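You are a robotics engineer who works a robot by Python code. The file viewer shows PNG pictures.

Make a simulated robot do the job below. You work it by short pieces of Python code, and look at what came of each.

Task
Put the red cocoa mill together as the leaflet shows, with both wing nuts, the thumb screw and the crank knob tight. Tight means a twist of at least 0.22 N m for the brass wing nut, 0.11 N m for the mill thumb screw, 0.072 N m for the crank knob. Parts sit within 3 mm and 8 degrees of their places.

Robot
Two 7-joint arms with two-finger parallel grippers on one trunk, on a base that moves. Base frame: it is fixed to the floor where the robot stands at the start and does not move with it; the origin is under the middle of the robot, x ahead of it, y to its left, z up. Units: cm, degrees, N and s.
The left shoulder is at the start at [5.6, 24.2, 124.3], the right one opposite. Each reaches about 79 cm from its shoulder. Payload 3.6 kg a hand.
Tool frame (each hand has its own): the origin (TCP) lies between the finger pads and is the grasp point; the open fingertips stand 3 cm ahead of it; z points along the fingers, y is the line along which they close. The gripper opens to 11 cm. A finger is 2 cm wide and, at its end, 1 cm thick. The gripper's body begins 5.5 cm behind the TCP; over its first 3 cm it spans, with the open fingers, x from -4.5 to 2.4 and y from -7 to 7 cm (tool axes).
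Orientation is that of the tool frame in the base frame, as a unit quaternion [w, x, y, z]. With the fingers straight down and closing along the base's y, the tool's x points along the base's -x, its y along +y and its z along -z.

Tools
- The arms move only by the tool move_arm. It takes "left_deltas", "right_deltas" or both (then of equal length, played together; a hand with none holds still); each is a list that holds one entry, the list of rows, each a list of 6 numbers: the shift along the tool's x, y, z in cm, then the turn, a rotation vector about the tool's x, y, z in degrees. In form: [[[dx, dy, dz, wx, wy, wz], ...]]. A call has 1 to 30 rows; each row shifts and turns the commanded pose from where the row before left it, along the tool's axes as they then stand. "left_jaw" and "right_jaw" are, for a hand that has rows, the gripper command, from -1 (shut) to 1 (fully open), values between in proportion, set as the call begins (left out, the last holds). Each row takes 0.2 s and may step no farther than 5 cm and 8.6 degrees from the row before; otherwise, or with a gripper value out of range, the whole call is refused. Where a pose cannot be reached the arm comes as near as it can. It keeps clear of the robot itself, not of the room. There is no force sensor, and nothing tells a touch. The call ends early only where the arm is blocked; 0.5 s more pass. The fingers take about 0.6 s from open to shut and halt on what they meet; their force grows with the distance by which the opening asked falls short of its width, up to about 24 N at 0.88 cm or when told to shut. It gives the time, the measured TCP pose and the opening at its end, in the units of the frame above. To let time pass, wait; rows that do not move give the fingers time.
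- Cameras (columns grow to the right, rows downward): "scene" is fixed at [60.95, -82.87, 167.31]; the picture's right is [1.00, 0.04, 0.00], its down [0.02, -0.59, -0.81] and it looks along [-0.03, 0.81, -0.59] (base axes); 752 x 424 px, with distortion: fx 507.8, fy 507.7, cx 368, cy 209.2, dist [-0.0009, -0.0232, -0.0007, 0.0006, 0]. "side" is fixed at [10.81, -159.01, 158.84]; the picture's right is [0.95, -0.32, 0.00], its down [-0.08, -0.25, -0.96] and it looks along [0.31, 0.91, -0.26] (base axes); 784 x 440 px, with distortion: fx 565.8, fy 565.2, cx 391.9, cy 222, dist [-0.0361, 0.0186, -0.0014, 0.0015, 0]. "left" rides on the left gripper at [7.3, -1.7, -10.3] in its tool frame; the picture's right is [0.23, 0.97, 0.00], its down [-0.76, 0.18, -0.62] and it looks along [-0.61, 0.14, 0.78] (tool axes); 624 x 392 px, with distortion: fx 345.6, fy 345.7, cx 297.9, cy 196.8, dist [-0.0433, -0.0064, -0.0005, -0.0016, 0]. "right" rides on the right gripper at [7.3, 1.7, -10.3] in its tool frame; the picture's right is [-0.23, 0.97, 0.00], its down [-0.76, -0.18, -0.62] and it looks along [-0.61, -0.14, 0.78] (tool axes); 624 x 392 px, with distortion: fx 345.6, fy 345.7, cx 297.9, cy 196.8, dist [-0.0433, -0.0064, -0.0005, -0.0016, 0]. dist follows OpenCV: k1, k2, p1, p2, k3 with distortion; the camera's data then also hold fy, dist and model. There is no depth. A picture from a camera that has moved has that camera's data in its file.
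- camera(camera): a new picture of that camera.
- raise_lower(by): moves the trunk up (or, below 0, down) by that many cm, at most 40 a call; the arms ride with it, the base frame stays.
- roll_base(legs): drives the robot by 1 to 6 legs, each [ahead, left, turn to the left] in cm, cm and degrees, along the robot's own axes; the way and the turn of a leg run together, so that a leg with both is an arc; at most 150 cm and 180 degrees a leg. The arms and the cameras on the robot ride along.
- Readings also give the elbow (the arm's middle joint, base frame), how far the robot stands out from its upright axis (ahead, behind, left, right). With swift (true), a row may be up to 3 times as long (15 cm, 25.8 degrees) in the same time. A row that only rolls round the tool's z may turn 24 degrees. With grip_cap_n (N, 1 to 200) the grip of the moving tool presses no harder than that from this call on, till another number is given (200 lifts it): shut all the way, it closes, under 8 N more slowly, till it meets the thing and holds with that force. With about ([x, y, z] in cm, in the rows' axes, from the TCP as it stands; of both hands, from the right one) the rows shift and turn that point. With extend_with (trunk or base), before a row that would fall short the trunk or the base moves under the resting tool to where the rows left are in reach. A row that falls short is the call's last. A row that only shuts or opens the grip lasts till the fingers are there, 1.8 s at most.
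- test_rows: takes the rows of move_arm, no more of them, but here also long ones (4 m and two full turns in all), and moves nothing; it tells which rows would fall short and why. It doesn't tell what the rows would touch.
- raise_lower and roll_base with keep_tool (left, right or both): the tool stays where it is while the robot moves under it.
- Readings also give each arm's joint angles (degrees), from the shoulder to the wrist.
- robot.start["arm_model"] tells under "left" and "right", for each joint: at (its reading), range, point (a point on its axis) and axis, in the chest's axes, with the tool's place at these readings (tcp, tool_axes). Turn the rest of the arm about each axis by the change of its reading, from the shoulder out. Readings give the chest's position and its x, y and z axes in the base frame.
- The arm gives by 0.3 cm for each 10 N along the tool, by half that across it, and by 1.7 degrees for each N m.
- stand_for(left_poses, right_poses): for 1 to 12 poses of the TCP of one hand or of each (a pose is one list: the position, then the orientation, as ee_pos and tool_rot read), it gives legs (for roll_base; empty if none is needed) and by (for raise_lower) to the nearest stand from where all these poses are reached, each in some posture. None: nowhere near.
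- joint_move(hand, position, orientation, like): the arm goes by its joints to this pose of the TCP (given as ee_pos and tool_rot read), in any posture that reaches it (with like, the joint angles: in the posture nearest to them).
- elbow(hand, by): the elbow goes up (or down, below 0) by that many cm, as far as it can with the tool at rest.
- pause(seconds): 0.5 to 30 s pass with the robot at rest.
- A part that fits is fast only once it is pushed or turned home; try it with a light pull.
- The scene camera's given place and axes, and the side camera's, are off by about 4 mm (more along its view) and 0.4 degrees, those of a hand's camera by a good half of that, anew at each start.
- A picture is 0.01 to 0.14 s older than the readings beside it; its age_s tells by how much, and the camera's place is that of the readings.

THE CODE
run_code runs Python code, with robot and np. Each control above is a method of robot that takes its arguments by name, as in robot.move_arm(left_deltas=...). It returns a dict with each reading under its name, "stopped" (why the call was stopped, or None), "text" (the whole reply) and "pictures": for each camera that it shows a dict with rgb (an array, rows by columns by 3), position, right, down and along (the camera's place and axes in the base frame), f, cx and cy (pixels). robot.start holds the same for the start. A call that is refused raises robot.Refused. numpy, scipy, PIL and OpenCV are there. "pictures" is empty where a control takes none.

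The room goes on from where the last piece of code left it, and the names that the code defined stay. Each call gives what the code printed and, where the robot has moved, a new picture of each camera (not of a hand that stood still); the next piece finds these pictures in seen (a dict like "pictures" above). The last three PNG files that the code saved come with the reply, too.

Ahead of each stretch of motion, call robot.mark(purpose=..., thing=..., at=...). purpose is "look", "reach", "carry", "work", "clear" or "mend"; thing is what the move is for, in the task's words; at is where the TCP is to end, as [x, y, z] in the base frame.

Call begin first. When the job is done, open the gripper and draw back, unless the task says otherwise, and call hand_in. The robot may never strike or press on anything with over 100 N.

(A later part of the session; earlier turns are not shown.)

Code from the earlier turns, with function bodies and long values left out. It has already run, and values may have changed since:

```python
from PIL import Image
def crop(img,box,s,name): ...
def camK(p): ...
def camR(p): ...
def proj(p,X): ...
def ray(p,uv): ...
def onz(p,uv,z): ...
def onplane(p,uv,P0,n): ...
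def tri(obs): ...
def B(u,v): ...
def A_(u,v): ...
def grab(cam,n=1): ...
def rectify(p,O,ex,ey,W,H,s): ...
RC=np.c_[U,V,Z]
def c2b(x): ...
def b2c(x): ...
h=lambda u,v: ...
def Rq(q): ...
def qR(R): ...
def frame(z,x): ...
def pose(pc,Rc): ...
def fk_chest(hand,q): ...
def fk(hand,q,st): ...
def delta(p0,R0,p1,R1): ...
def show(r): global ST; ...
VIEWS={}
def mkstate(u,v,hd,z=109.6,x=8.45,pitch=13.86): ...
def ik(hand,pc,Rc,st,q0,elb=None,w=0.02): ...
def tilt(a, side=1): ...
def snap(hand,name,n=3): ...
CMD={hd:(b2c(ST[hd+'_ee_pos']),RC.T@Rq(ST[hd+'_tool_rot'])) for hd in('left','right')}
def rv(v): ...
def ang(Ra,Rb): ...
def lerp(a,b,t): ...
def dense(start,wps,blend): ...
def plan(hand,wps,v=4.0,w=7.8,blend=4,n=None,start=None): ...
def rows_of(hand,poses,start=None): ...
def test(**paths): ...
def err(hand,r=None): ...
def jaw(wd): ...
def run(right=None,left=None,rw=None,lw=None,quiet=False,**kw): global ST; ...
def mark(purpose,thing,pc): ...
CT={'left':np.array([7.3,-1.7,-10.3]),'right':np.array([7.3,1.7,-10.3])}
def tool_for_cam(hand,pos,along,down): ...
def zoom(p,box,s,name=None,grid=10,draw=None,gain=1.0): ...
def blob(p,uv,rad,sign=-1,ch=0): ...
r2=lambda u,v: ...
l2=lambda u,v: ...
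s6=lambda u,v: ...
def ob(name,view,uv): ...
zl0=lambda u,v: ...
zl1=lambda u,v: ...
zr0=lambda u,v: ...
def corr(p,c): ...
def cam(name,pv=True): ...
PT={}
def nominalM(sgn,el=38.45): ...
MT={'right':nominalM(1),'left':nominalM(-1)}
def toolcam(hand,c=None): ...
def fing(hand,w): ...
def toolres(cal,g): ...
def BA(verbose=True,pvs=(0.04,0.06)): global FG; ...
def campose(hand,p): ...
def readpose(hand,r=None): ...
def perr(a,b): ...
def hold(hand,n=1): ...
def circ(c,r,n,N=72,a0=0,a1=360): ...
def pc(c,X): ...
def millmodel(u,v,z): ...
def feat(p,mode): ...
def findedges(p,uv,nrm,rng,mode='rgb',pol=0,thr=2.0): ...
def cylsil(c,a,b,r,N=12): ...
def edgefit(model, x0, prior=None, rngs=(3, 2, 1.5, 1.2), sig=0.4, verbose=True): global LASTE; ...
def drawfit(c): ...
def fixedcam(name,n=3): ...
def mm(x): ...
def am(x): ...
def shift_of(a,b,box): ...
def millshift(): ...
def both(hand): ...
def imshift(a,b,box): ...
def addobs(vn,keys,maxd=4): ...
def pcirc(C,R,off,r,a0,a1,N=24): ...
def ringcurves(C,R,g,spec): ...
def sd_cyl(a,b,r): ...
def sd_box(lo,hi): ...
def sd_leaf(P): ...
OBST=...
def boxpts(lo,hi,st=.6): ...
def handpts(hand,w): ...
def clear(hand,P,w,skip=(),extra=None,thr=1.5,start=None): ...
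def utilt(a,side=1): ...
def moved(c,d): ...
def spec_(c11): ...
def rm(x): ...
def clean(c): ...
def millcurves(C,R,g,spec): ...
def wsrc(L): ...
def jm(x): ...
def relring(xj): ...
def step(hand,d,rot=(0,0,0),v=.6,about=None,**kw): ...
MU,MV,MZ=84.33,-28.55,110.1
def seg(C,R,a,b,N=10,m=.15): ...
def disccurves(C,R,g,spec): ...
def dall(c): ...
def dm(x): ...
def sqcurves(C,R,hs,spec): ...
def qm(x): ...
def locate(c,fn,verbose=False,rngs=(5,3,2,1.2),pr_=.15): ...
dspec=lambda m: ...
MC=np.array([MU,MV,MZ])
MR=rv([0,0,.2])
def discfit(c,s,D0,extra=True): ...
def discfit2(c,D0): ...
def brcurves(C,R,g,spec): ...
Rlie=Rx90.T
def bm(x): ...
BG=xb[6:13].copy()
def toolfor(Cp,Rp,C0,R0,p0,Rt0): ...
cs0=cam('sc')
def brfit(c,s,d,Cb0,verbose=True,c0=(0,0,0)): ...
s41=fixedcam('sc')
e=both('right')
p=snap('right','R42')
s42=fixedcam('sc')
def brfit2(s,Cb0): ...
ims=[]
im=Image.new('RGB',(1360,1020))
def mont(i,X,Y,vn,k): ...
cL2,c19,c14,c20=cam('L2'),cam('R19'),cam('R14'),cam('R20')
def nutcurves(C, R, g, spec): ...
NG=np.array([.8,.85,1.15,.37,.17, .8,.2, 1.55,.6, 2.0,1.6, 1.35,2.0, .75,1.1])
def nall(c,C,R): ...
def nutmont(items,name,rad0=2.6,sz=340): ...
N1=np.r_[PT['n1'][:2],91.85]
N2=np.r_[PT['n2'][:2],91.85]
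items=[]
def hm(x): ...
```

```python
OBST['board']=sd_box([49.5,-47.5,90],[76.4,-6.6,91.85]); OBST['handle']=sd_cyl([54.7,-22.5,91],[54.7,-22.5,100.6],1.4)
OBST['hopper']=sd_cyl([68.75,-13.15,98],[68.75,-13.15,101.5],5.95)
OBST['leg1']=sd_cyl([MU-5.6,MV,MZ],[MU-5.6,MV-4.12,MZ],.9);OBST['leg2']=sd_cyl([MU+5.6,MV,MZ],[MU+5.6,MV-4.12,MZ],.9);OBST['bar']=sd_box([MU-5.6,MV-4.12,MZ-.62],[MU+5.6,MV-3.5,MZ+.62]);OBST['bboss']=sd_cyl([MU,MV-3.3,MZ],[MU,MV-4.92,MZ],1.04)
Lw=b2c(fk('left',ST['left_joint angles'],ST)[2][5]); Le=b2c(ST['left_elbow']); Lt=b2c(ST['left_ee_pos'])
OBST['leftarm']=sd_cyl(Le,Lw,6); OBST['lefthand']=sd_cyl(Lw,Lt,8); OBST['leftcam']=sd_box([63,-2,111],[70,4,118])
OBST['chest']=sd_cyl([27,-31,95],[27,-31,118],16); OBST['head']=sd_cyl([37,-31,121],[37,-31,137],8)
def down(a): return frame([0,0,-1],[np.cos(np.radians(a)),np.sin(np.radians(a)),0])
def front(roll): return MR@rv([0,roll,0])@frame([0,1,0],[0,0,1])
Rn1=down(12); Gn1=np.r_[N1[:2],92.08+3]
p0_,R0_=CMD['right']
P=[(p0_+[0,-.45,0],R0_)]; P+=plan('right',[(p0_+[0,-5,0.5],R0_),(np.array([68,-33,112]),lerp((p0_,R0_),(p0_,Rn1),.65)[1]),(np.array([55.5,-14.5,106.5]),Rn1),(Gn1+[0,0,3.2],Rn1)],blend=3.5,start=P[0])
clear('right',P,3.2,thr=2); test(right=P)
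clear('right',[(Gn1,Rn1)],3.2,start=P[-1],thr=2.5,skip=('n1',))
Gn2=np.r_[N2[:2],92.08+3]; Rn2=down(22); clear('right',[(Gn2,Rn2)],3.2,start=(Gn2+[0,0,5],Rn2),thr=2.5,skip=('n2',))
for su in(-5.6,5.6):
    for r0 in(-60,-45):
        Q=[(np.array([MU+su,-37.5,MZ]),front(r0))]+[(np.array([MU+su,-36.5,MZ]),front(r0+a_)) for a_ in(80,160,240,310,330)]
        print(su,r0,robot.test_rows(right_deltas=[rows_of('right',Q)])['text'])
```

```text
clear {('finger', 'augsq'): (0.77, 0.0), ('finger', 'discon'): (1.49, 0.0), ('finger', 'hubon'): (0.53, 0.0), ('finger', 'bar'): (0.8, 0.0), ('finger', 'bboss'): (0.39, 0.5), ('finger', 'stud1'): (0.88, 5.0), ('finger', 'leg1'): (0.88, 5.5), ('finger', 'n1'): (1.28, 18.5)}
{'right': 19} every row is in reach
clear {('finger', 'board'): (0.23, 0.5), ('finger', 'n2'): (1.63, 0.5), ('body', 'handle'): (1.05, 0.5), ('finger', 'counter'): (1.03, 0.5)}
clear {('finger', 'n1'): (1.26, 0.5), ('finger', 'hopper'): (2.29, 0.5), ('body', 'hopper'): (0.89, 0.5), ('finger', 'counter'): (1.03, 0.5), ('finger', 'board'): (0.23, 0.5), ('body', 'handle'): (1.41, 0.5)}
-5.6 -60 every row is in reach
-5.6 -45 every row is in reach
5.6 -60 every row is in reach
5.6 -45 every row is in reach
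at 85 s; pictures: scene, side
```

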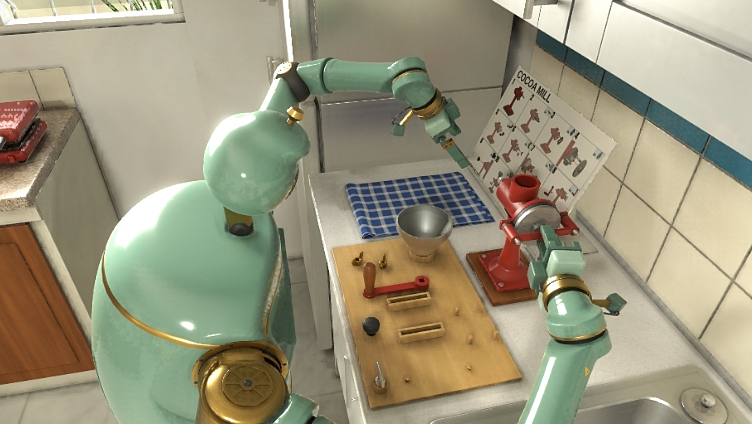

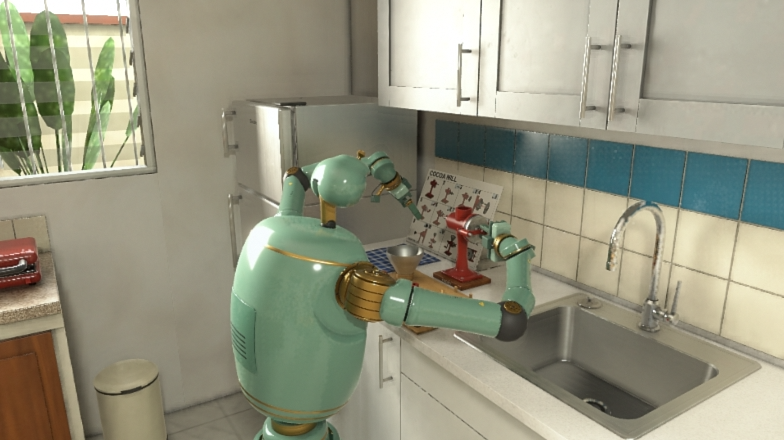

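```python
P=[(p0_+[0,-.45,0],R0_)]; P+=plan('right',[(p0_+[0,-6.5,0.8],R0_),(np.array([68,-34,112]),lerp((p0_,R0_),(p0_,Rn1),.65)[1]),(np.array([55.5,-14.5,106.5]),Rn1),(Gn1+[0,0,2.8],Rn1)],blend=3.5,start=P[0])
clear('right',P[2:],3.2,thr=2,start=P[1])
mark('reach','first wing nut',Gn1)
r=run(right=P,rw=3.2); print(both('right'))
p=snap('right','R43'); c43=cam('R43'); sD=fixedcam('sc',4)
zoom(p,(200,20,400,200),6,'a.png',draw=nall(c43,N1,rv([0,0,44])@Rlie)); zoom(sD,(490,165,590,260),10,'b.png')
```

```text
clear {('finger', 'bboss'): (1.55, 0.0), ('finger', 'stud1'): (1.44, 4.0), ('finger', 'leg1'): (1.95, 4.5), ('finger', 'n1'): (0.88, 17.5), ('finger', 'n2'): (1.86, 17.5)}
right t 89.3 tcp [ 54.52 -13.06  97.96] err [ 0.17 -0.13  0.08] [-0.   -0.11  0.08] w 3.21 q [136.8, -21.8, -100.4, 83.5, -81.3, 86.9, 59.5] elb [ 55.3  -40.95 124.04]
[ 0.08 -0.12  0.13  0.   -0.11  0.05]
at 89 s; pictures: scene, right, side, a.png, b.png
```

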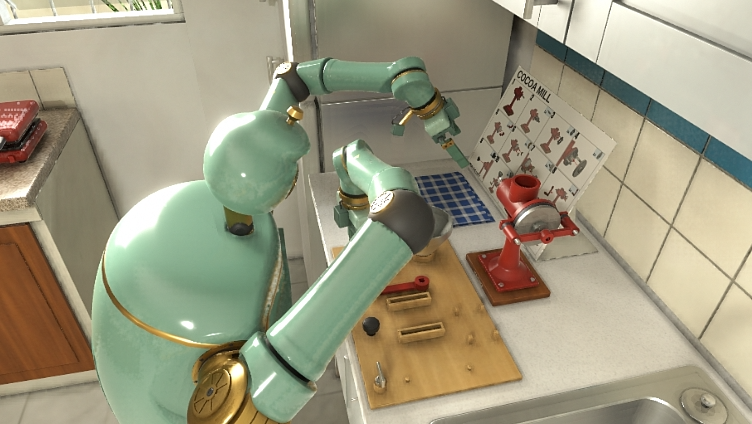

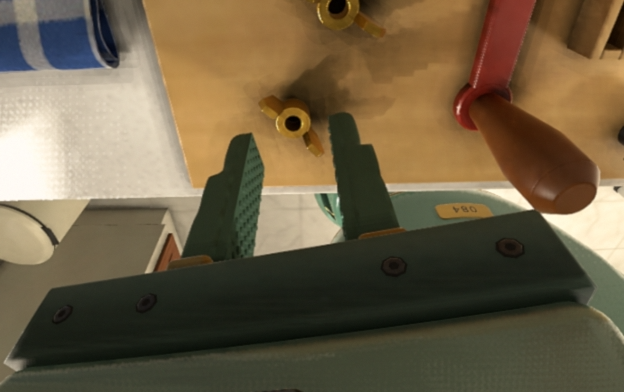

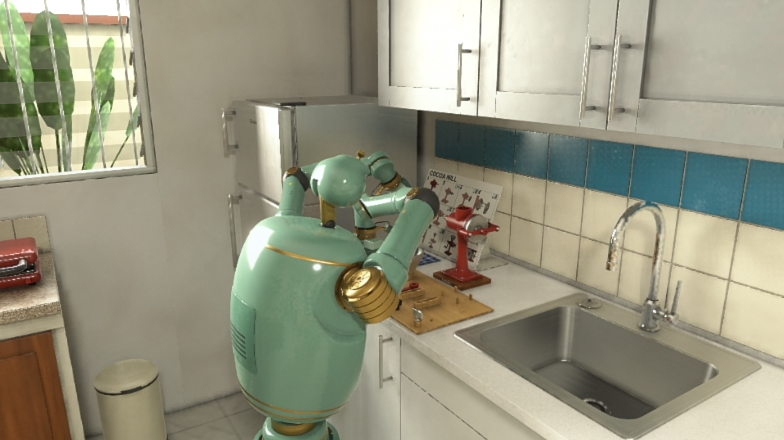

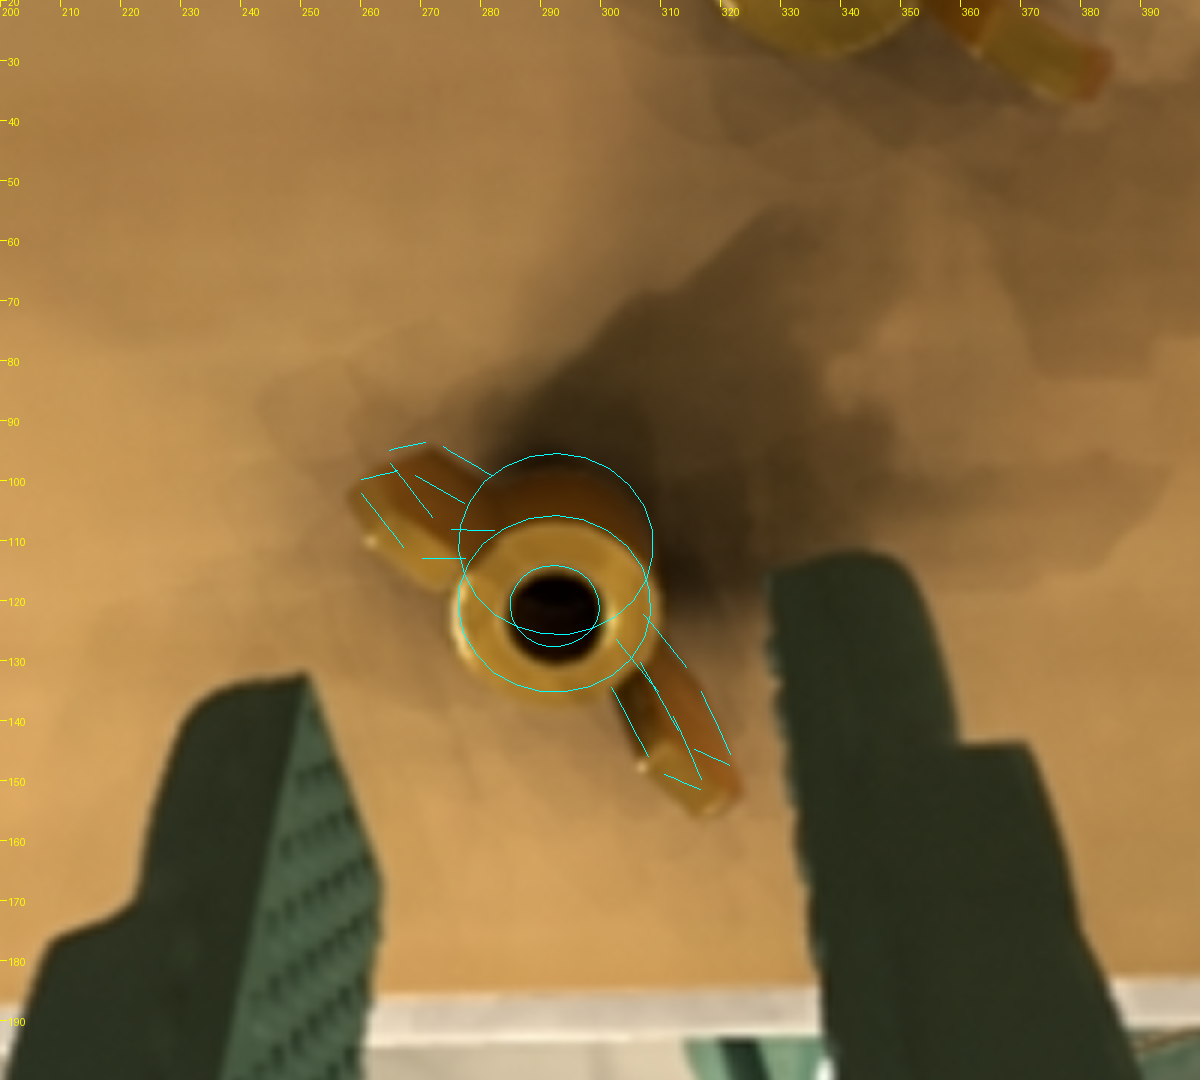

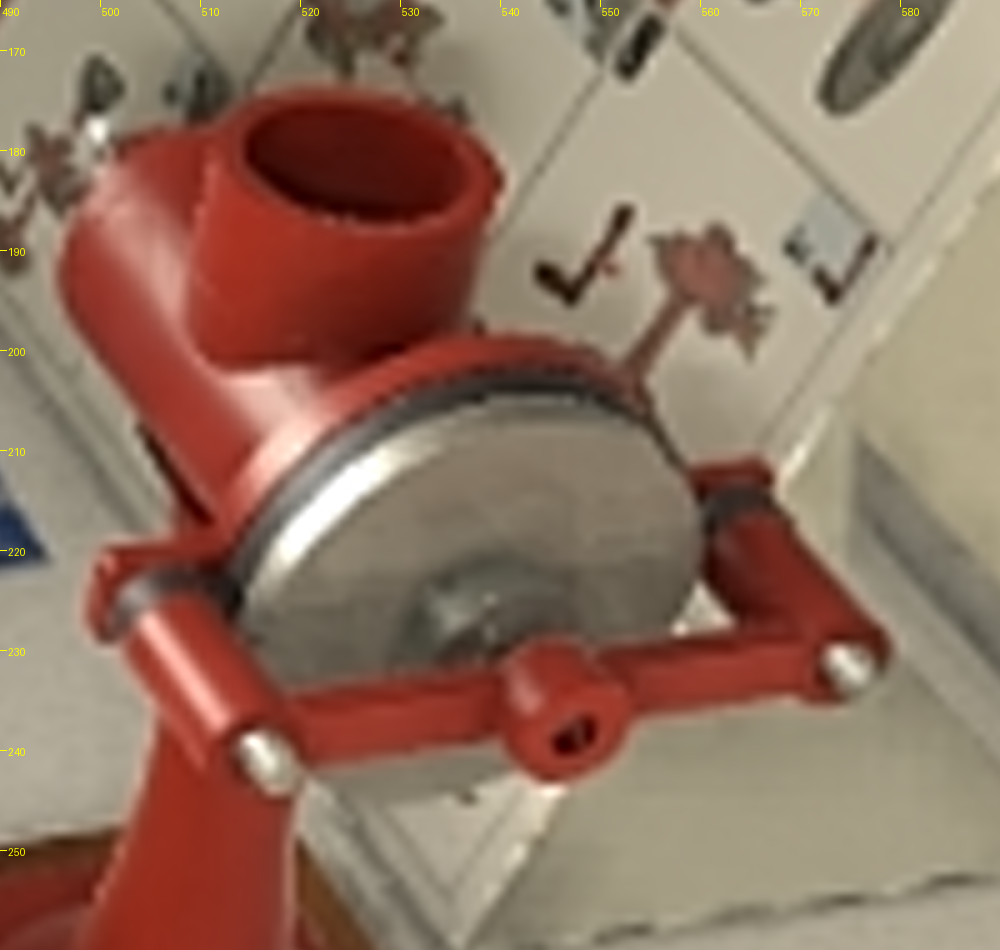

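```python
NG[:5]=[.85,.85,1.13,.41,.17]
def meanpose(hand,p):
    a=campose(hand,p); b=readpose(hand); return lerp(a,b,.5)
def camat(hand,p,pose_):
    q=dict(p); R=(RC@pose_[1]); q['position']=c2b(pose_[0])+R@CT[hand]; q['right'],q['down'],q['along']=MT[hand]@R.T; q['hand']=hand; return cam(clean(q))
def nutpos(name,C0):
    mp=meanpose('right',VIEWS[name]); c=camat('right',VIEWS[name],mp)
    x=edgefit(lambda x:nutcurves([x[0],x[1],C0[2]],Rlie,NG,[(c,'hole',0,360,{'mode':'r'})]),C0[:2],[.3,.3],rngs=(4,3,2),verbose=False)
    return np.r_[x,C0[2]],mp
n_,mp=nutpos('R43',N1); print(n_,mp[0]-CMD['right'][0])
e=mp[0]-CMD['right'][0]
Gn1=np.r_[n_[:2]-e[:2],95.1-.5*e[2]]
P=plan('right',[(Gn1,Rn1)],v=1.3); test(right=P)
r=run(right=P); print(both('right'))
p=snap('right','R44'); n_,mp=nutpos('R44',n_); print('nut in tool',(n_-mp[0])@mp[1])
zoom(p,(220,80,380,220),6,'a.png')
```

```text
[ 54.34 -12.95  91.85] [ 0.08 -0.12  0.13]
{'right': 4} every row is in reach
right t 90.4 tcp [ 54.24 -12.91  95.1 ] err [-0.02 -0.08  0.07] [-0.   -0.11  0.08] w 3.21 q [133.8, -22.9, -102.8, 84.8, -82.7, 83.3, 62.5] elb [ 56.05 -40.61 122.41]
[ 0.03 -0.07  0.11  0.05 -0.12  0.11]
nut in tool [-0.02  0.02  3.3 ]
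at 90 s; pictures: scene, right, side, a.png
```

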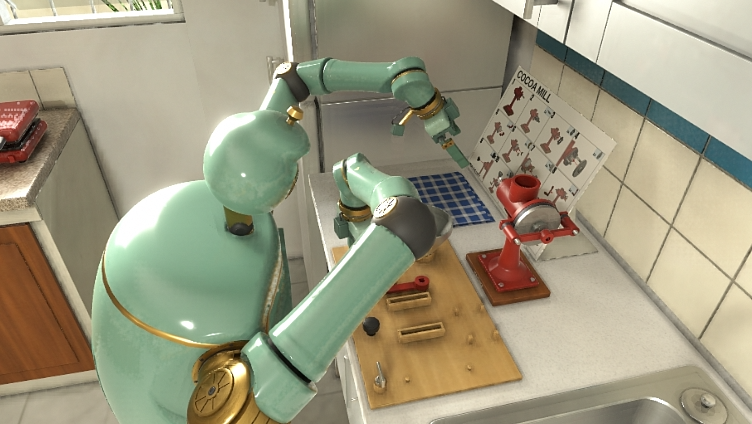

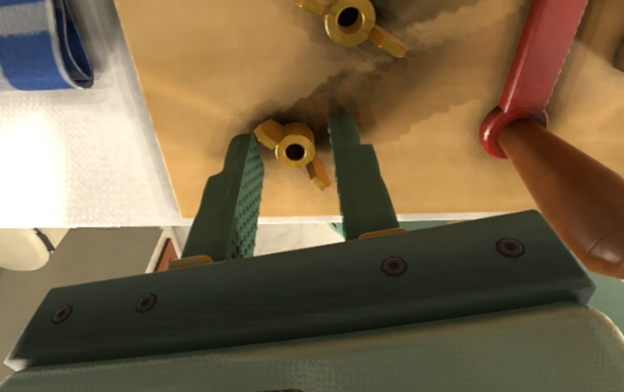

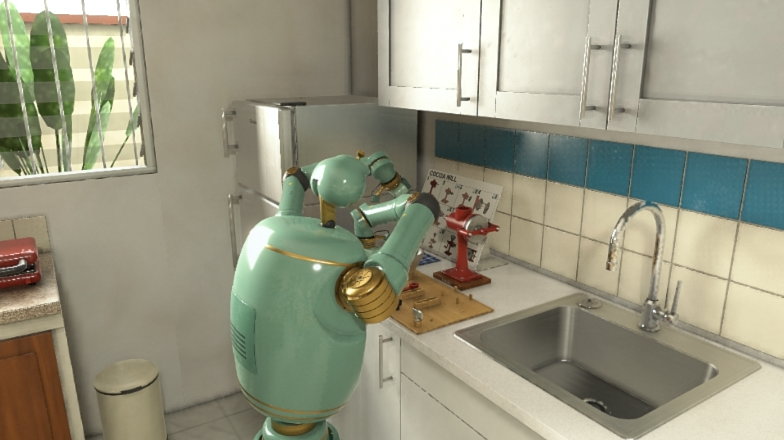

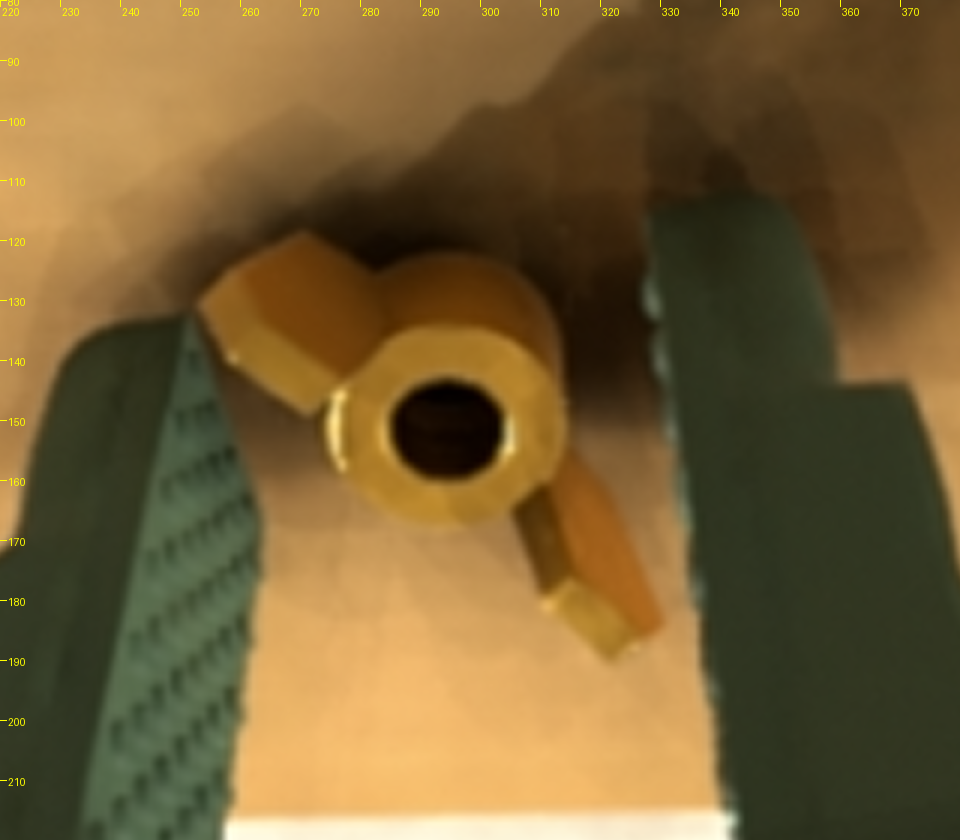

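```python
r=run(right=hold('right'),rw=0); p=snap('right','R45'); n_,mp=nutpos('R45',n_); NT=(n_-mp[0])@mp[1]; print('nut in tool',NT)
zoom(p,(220,80,380,220),6,'a.png')
OBST.pop('n1')
def stud(s): return MC+MR@[s*5.6,-5.17,0]
R0s=front(-60); Tn=stud(-1)+[0,-.7,0]-R0s@NT
npts=np.concatenate([boxpts(np.array([-2,-1.3,1.3]),np.array([2,1.3,3.3]),.5)])
Rmid=front(45)
P=plan('right',[(Gn1+[0,0,10.5],Rn1),(np.array([66,-37,112]),lerp((Tn,Rn1),(Tn,front(60)),.7)[1]),(Tn+[-2,-4.5,0],front(0)),(Tn+[0,-2.5,0],R0s),(Tn,R0s)],blend=4,w=8.3)
clear('right',P,1.7,extra=npts,thr=2); test(right=P); print(ang(Rn1,R0s))
```

```text
right t 91.1 tcp [ 54.22 -12.95  95.09] err [-0.04 -0.11  0.06] [-0.   -0.11  0.08] w 1.59 q [133.8, -22.9, -102.8, 84.8, -82.7, 83.2, 62.5] elb [ 56.05 -40.61 122.41]
nut in tool [-0.14 -0.01  3.29]
clear {('finger', 'counter'): (1.77, 0.0), ('finger', 'board'): (0.97, 0.0), ('finger', 'n2'): (1.8, 0.0), ('body', 'handle'): (1.36, 0.0), ('held', 'counter'): (1.47, 0.0), ('held', 'board'): (0.67, 0.0), ('held', 'n2'): (1.26, 0.5), ('finger', 'stud1'): (1.12, 27.5), ('held', 'stud1'): (0.73, 27.5), ('held', 'leg1'): (1.75, 27.5), ('held', 'bar'): (1.75, 27.5)}
{'right': 28} every row is in reach
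150.7783886575517
at 91 s; pictures: scene, right, side, a.png
```

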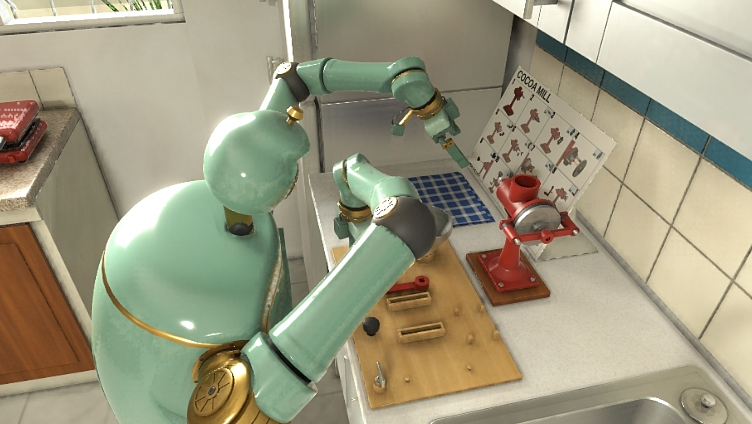

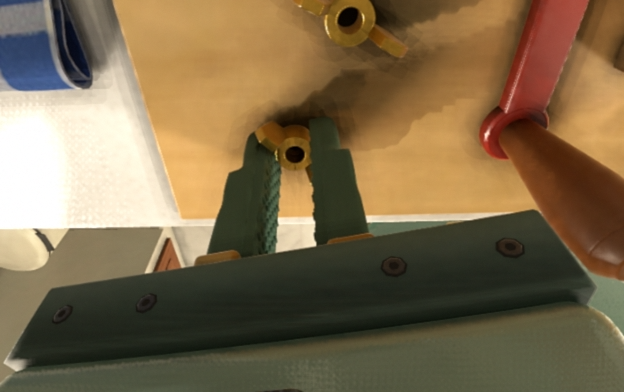

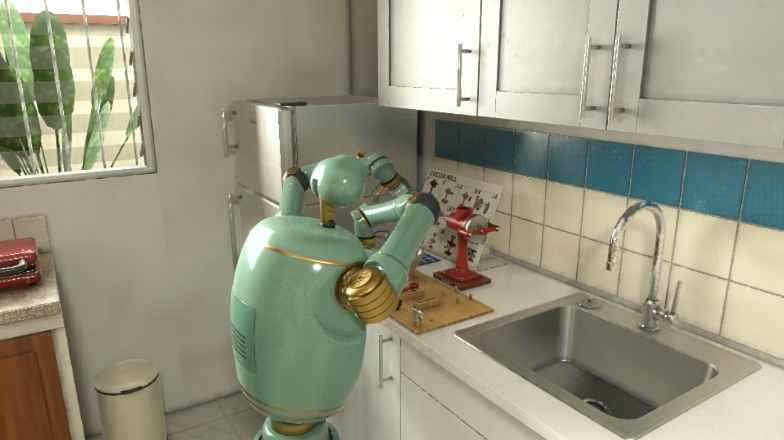

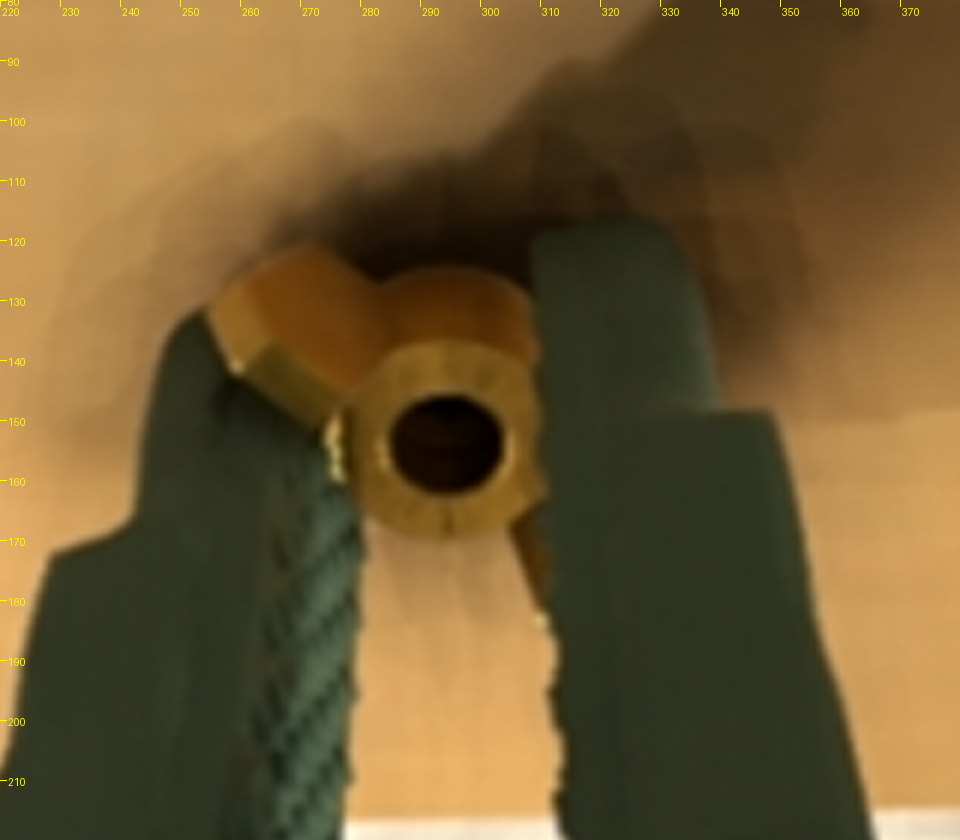

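```python
import inspect
p=robot.camera(camera='right')['pictures']['right']; Image.fromarray(p['rgb']).resize((1248,784),Image.BICUBIC).save('a.png')
p=robot.camera(camera='scene')['pictures']['scene']; Image.fromarray(p['rgb']).resize((1504,848),Image.BICUBIC).save('b.png')
p=robot.camera(camera='side')['pictures']['side']; Image.fromarray(p['rgb']).resize((1568,880),Image.BICUBIC).save('c.png')
```

```text
at 91 s; pictures: a.png, b.png, c.png
```

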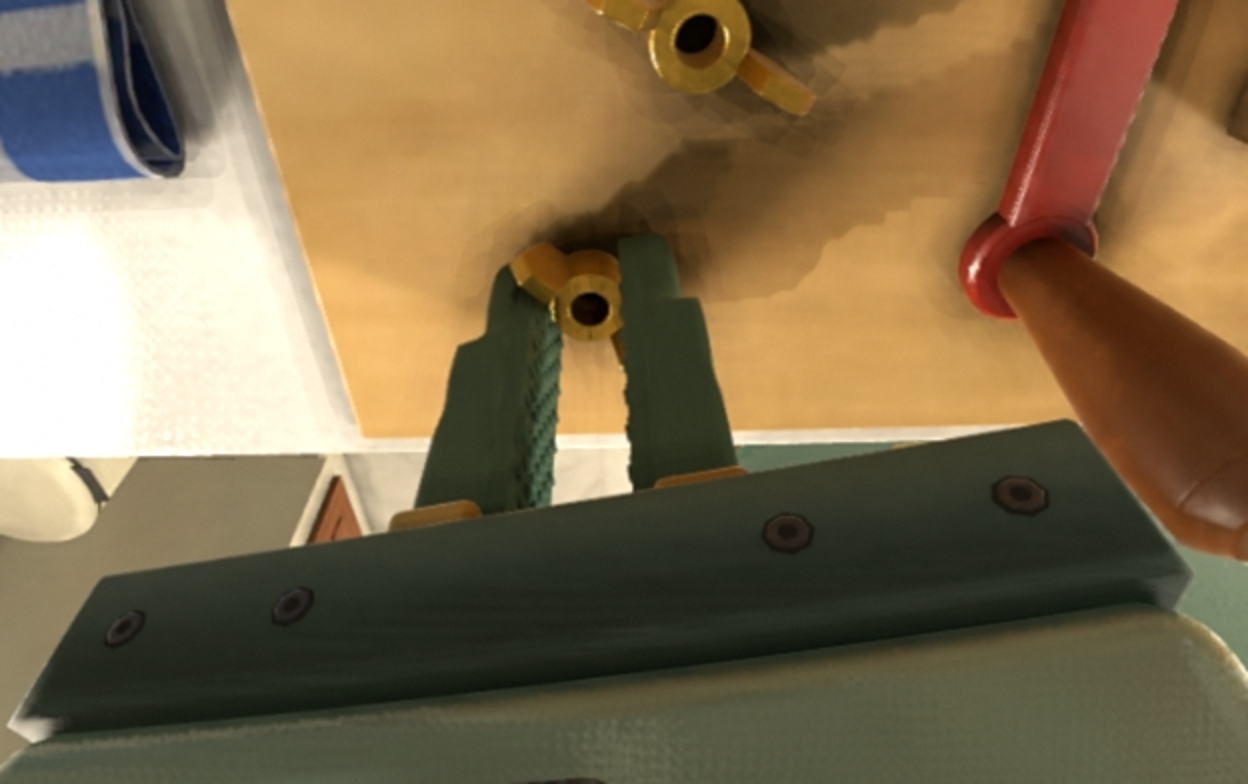

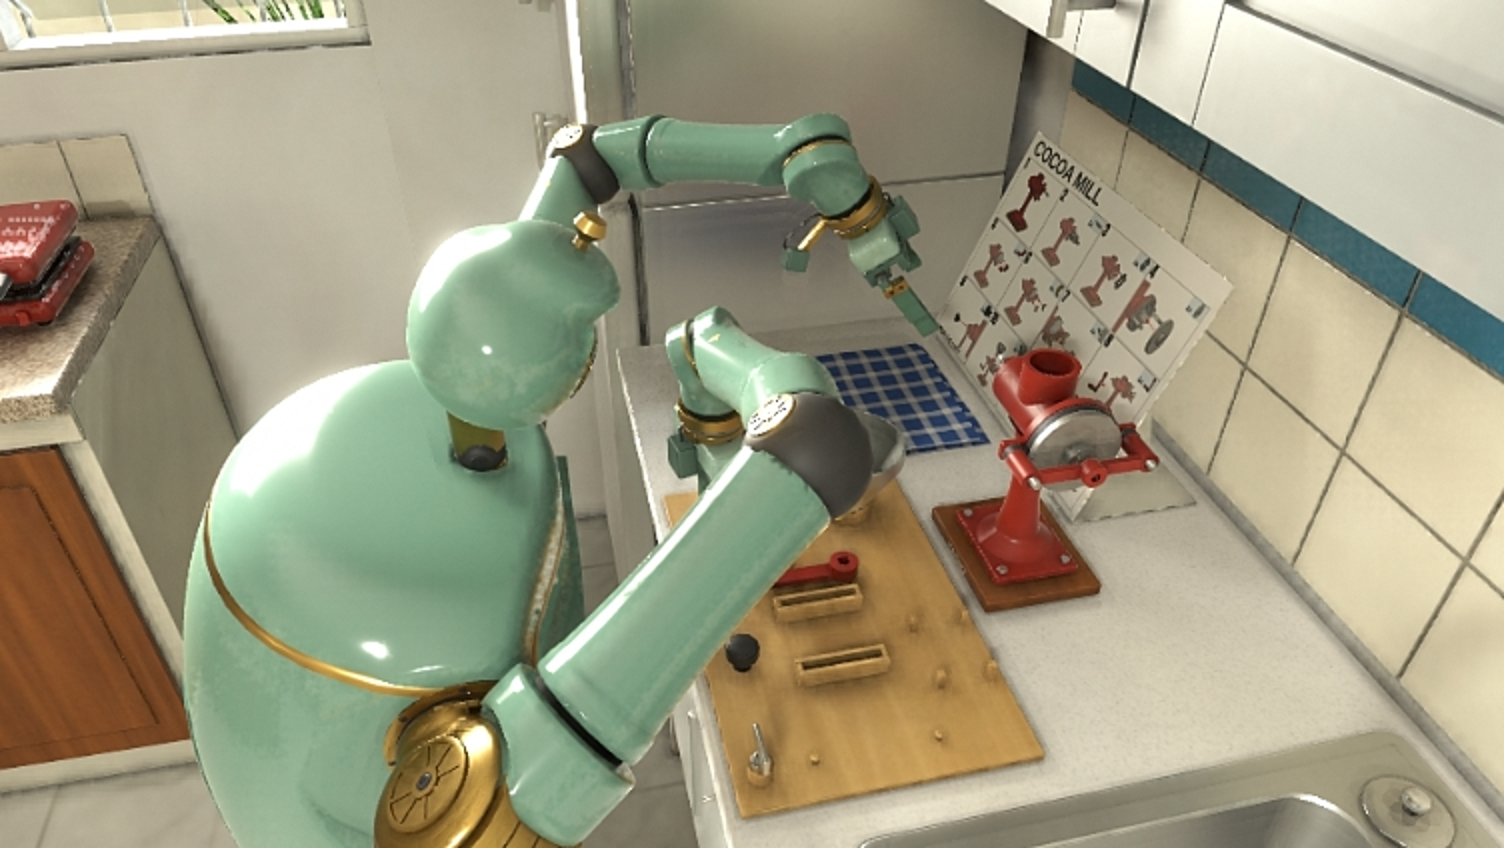

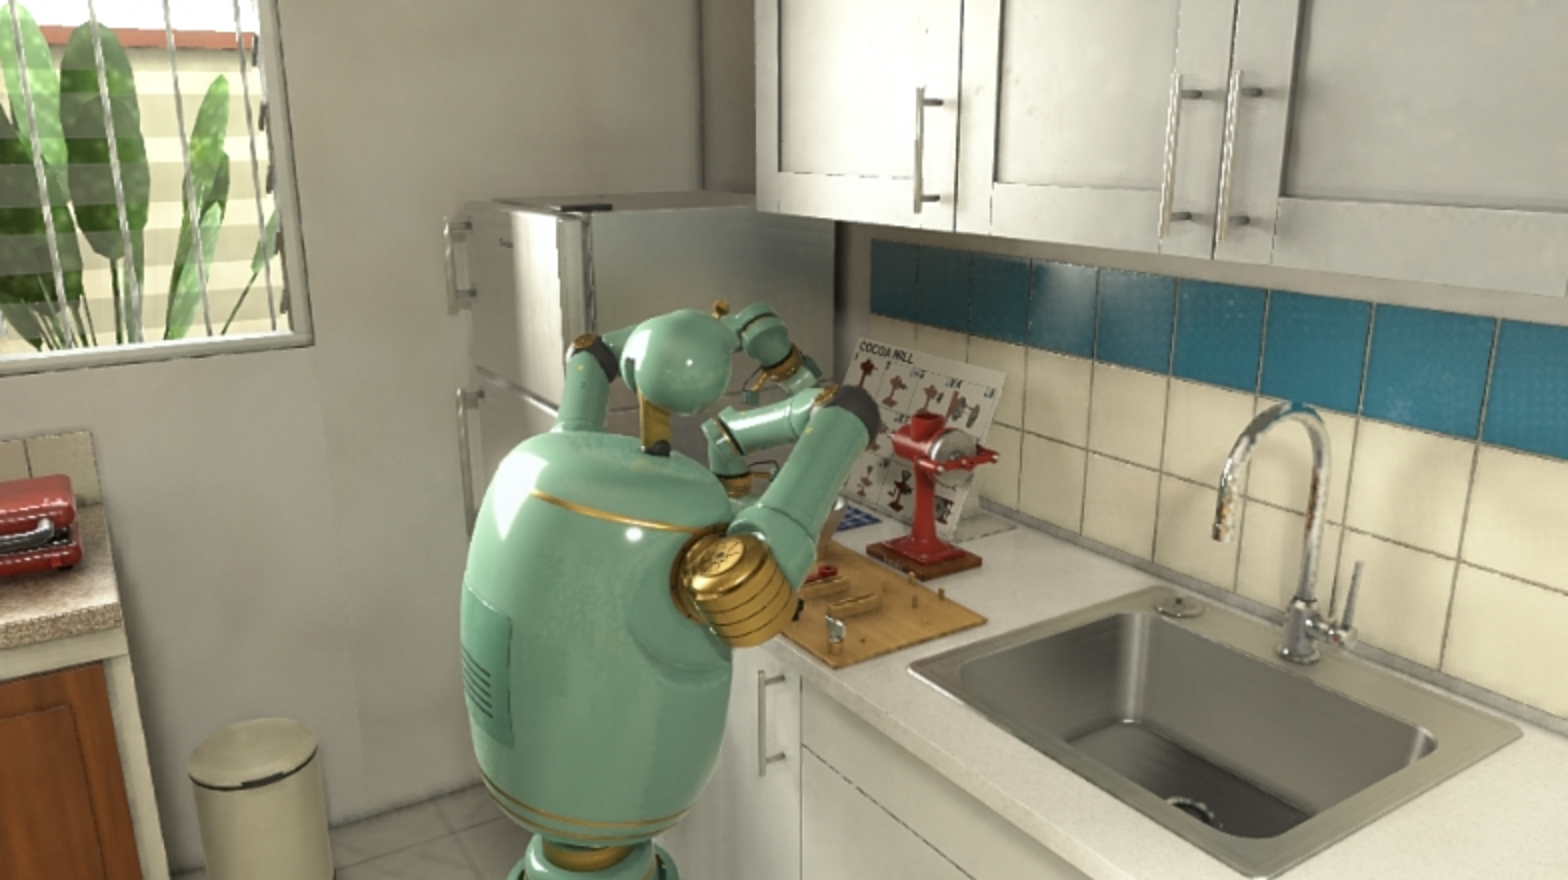

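```python
mark('carry','first wing nut',Tn)
r=run(right=P)
print(both('right'))
snap('right','R46')
s=fixedcam('sc'); d=fixedcam('sd')
c=cam('R46')
Cn=CMD['right'][0]+CMD['right'][1]@NT
print(Cn,stud(-1))
zoom(c,(200,40,420,220),5,'a.png')
zoom(s,(470,170,610,280),8,'b.png')
zoom(d,(430,190,530,260),10,'c.png')
```

```text
right t 97.1 tcp [ 78.69 -37.78 110.3 ] err [ 0.04 -0.05  0.12] [ 0.23 -0.21  0.15] w 1.59 q [75.9, 33.1, -43.1, 87.6, -64.7, 67.2, -136.1] elb [ 56.1  -70.98  98.59]
[ 0.06 -0.09  0.12  0.19 -0.21  0.14]
[ 78.75 -34.44 110.1 ] [ 78.75 -33.74 110.1 ]
at 97 s; pictures: scene, right, side, a.png, b.png, c.png
```

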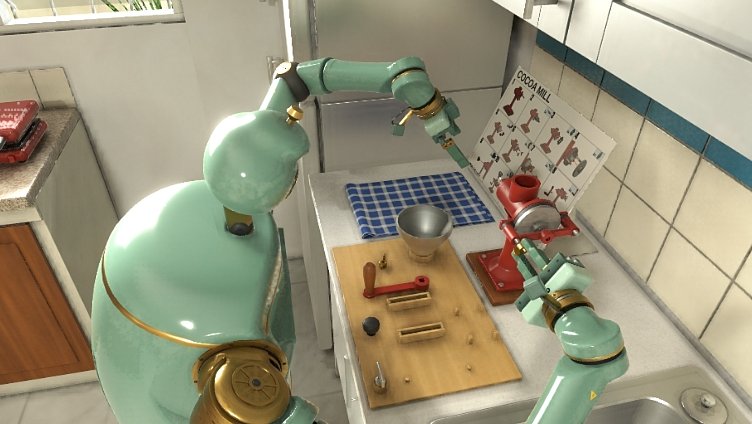

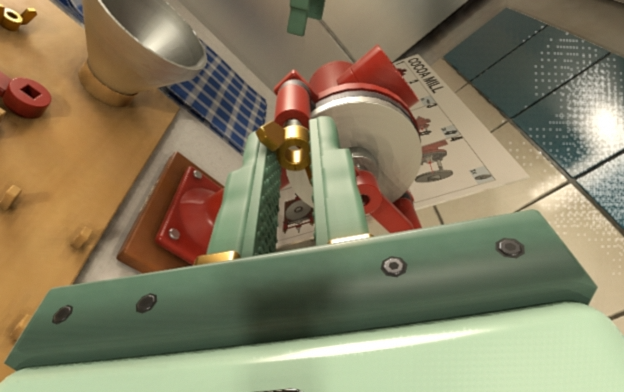

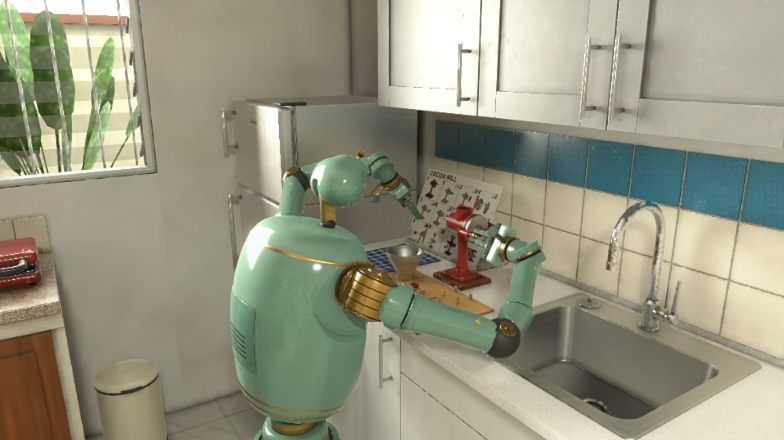

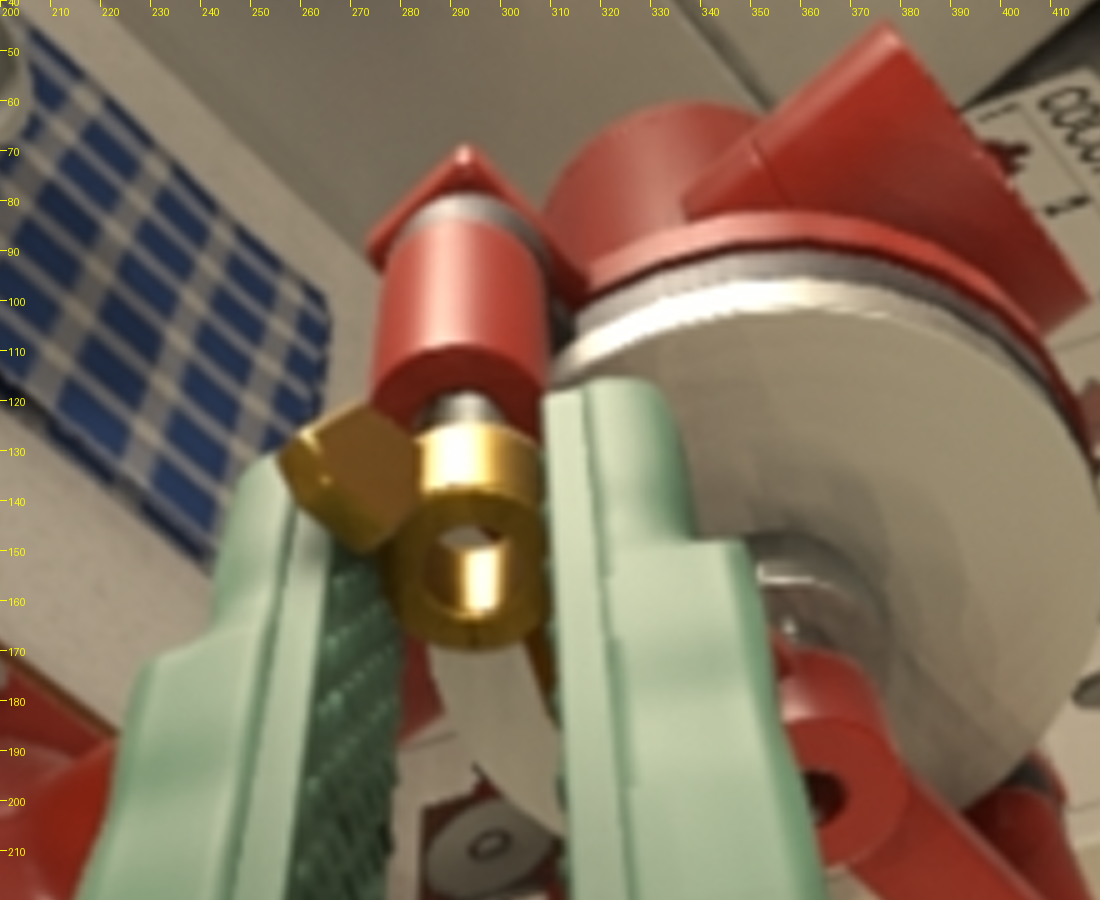

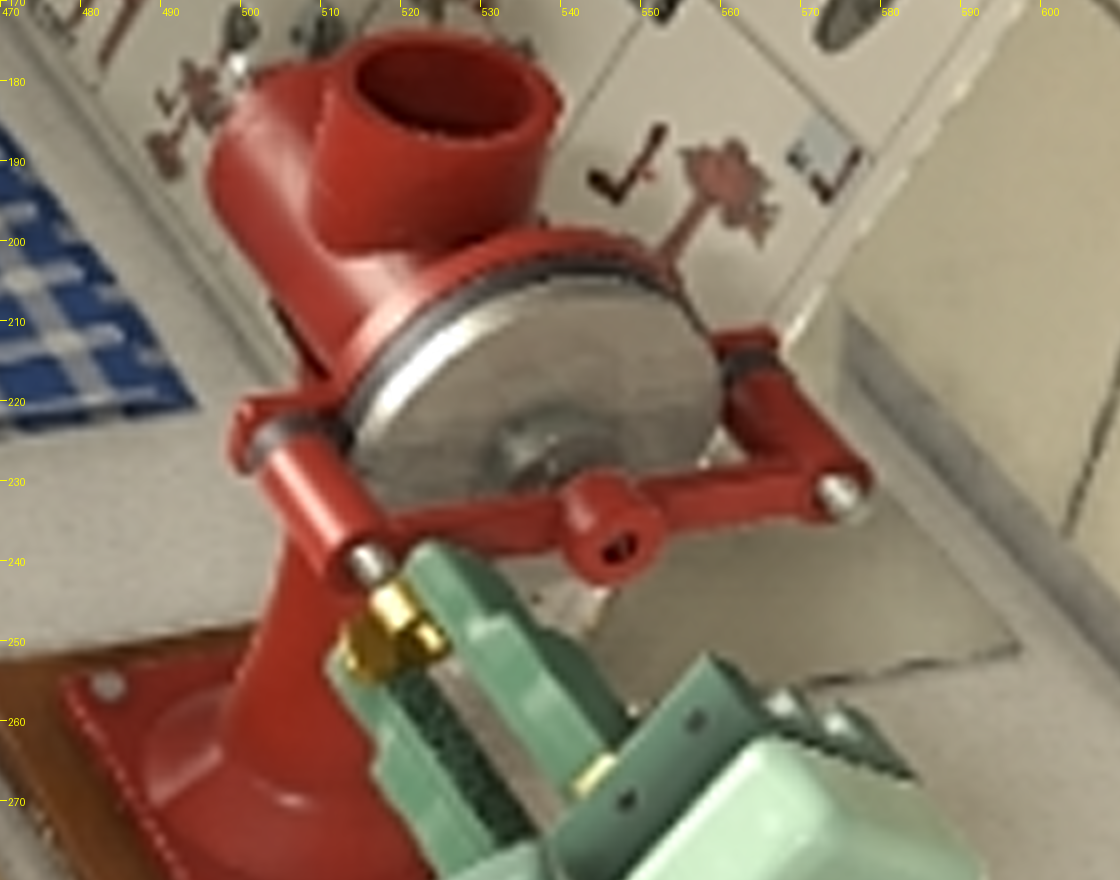

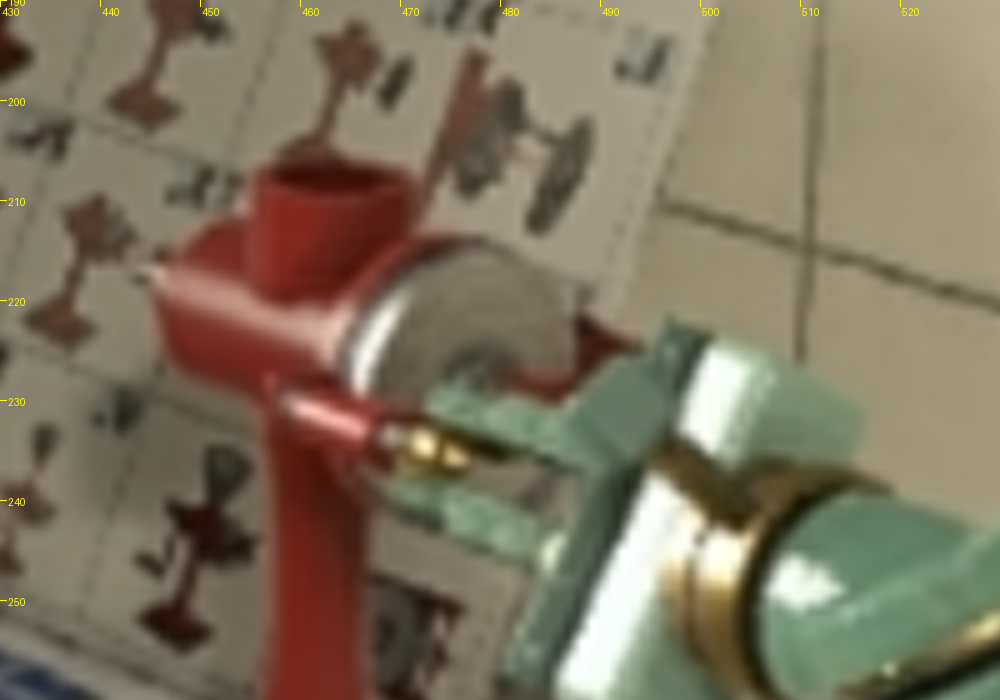

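```python
BC=MC+MR@[0,-0.72,-0.03]
mp=meanpose('right',VIEWS['R46']); c=camat('right',VIEWS['R46'],mp)
Cn=mp[0]+mp[1]@NT
def brall(c,C=BC,R=MR): return [(pc(c,X),(0,255,255),'line') for c_,X,o in brcurves(C,R,BG,[(c,k,0,360) for k in('t+','t-','f+','f-','h+','h-','b','hb')]+[(c,'l-',0,3.39),(c,'l+',0,3.39),(c,'bar^',-5,5),(c,'barv',-5,5)])]
def studall(c): return [(pc(c,pcirc(MC,MR,(s_*5.6,-5.17,0),.375,0,360)),(255,0,255),'line') for s_ in (1,-1)]
def Rnut(Rt,wa=32):
    # nut frame from tool frame: y along tool z; wings rotated by wa about tool z
    y=Rt[:,2]; x=Rt@rv([0,0,wa])@[1,0,0]; return np.c_[x,y,np.cross(x,y)]
zoom(c,(230,60,390,220),6,'a.png',draw=brall(c)+studall(c)+nall(c,Cn,Rnut(mp[1],-32)))
ms=moved(s,[.02,.09,-.1])
zoom(s,(490,210,590,270),11,'b.png',draw=brall(ms)+studall(ms)+nall(ms,Cn,Rnut(mp[1],-32)))
print(Cn)
```

```text
[ 78.8  -34.53 110.23]
at 97 s; pictures: a.png, b.png
```

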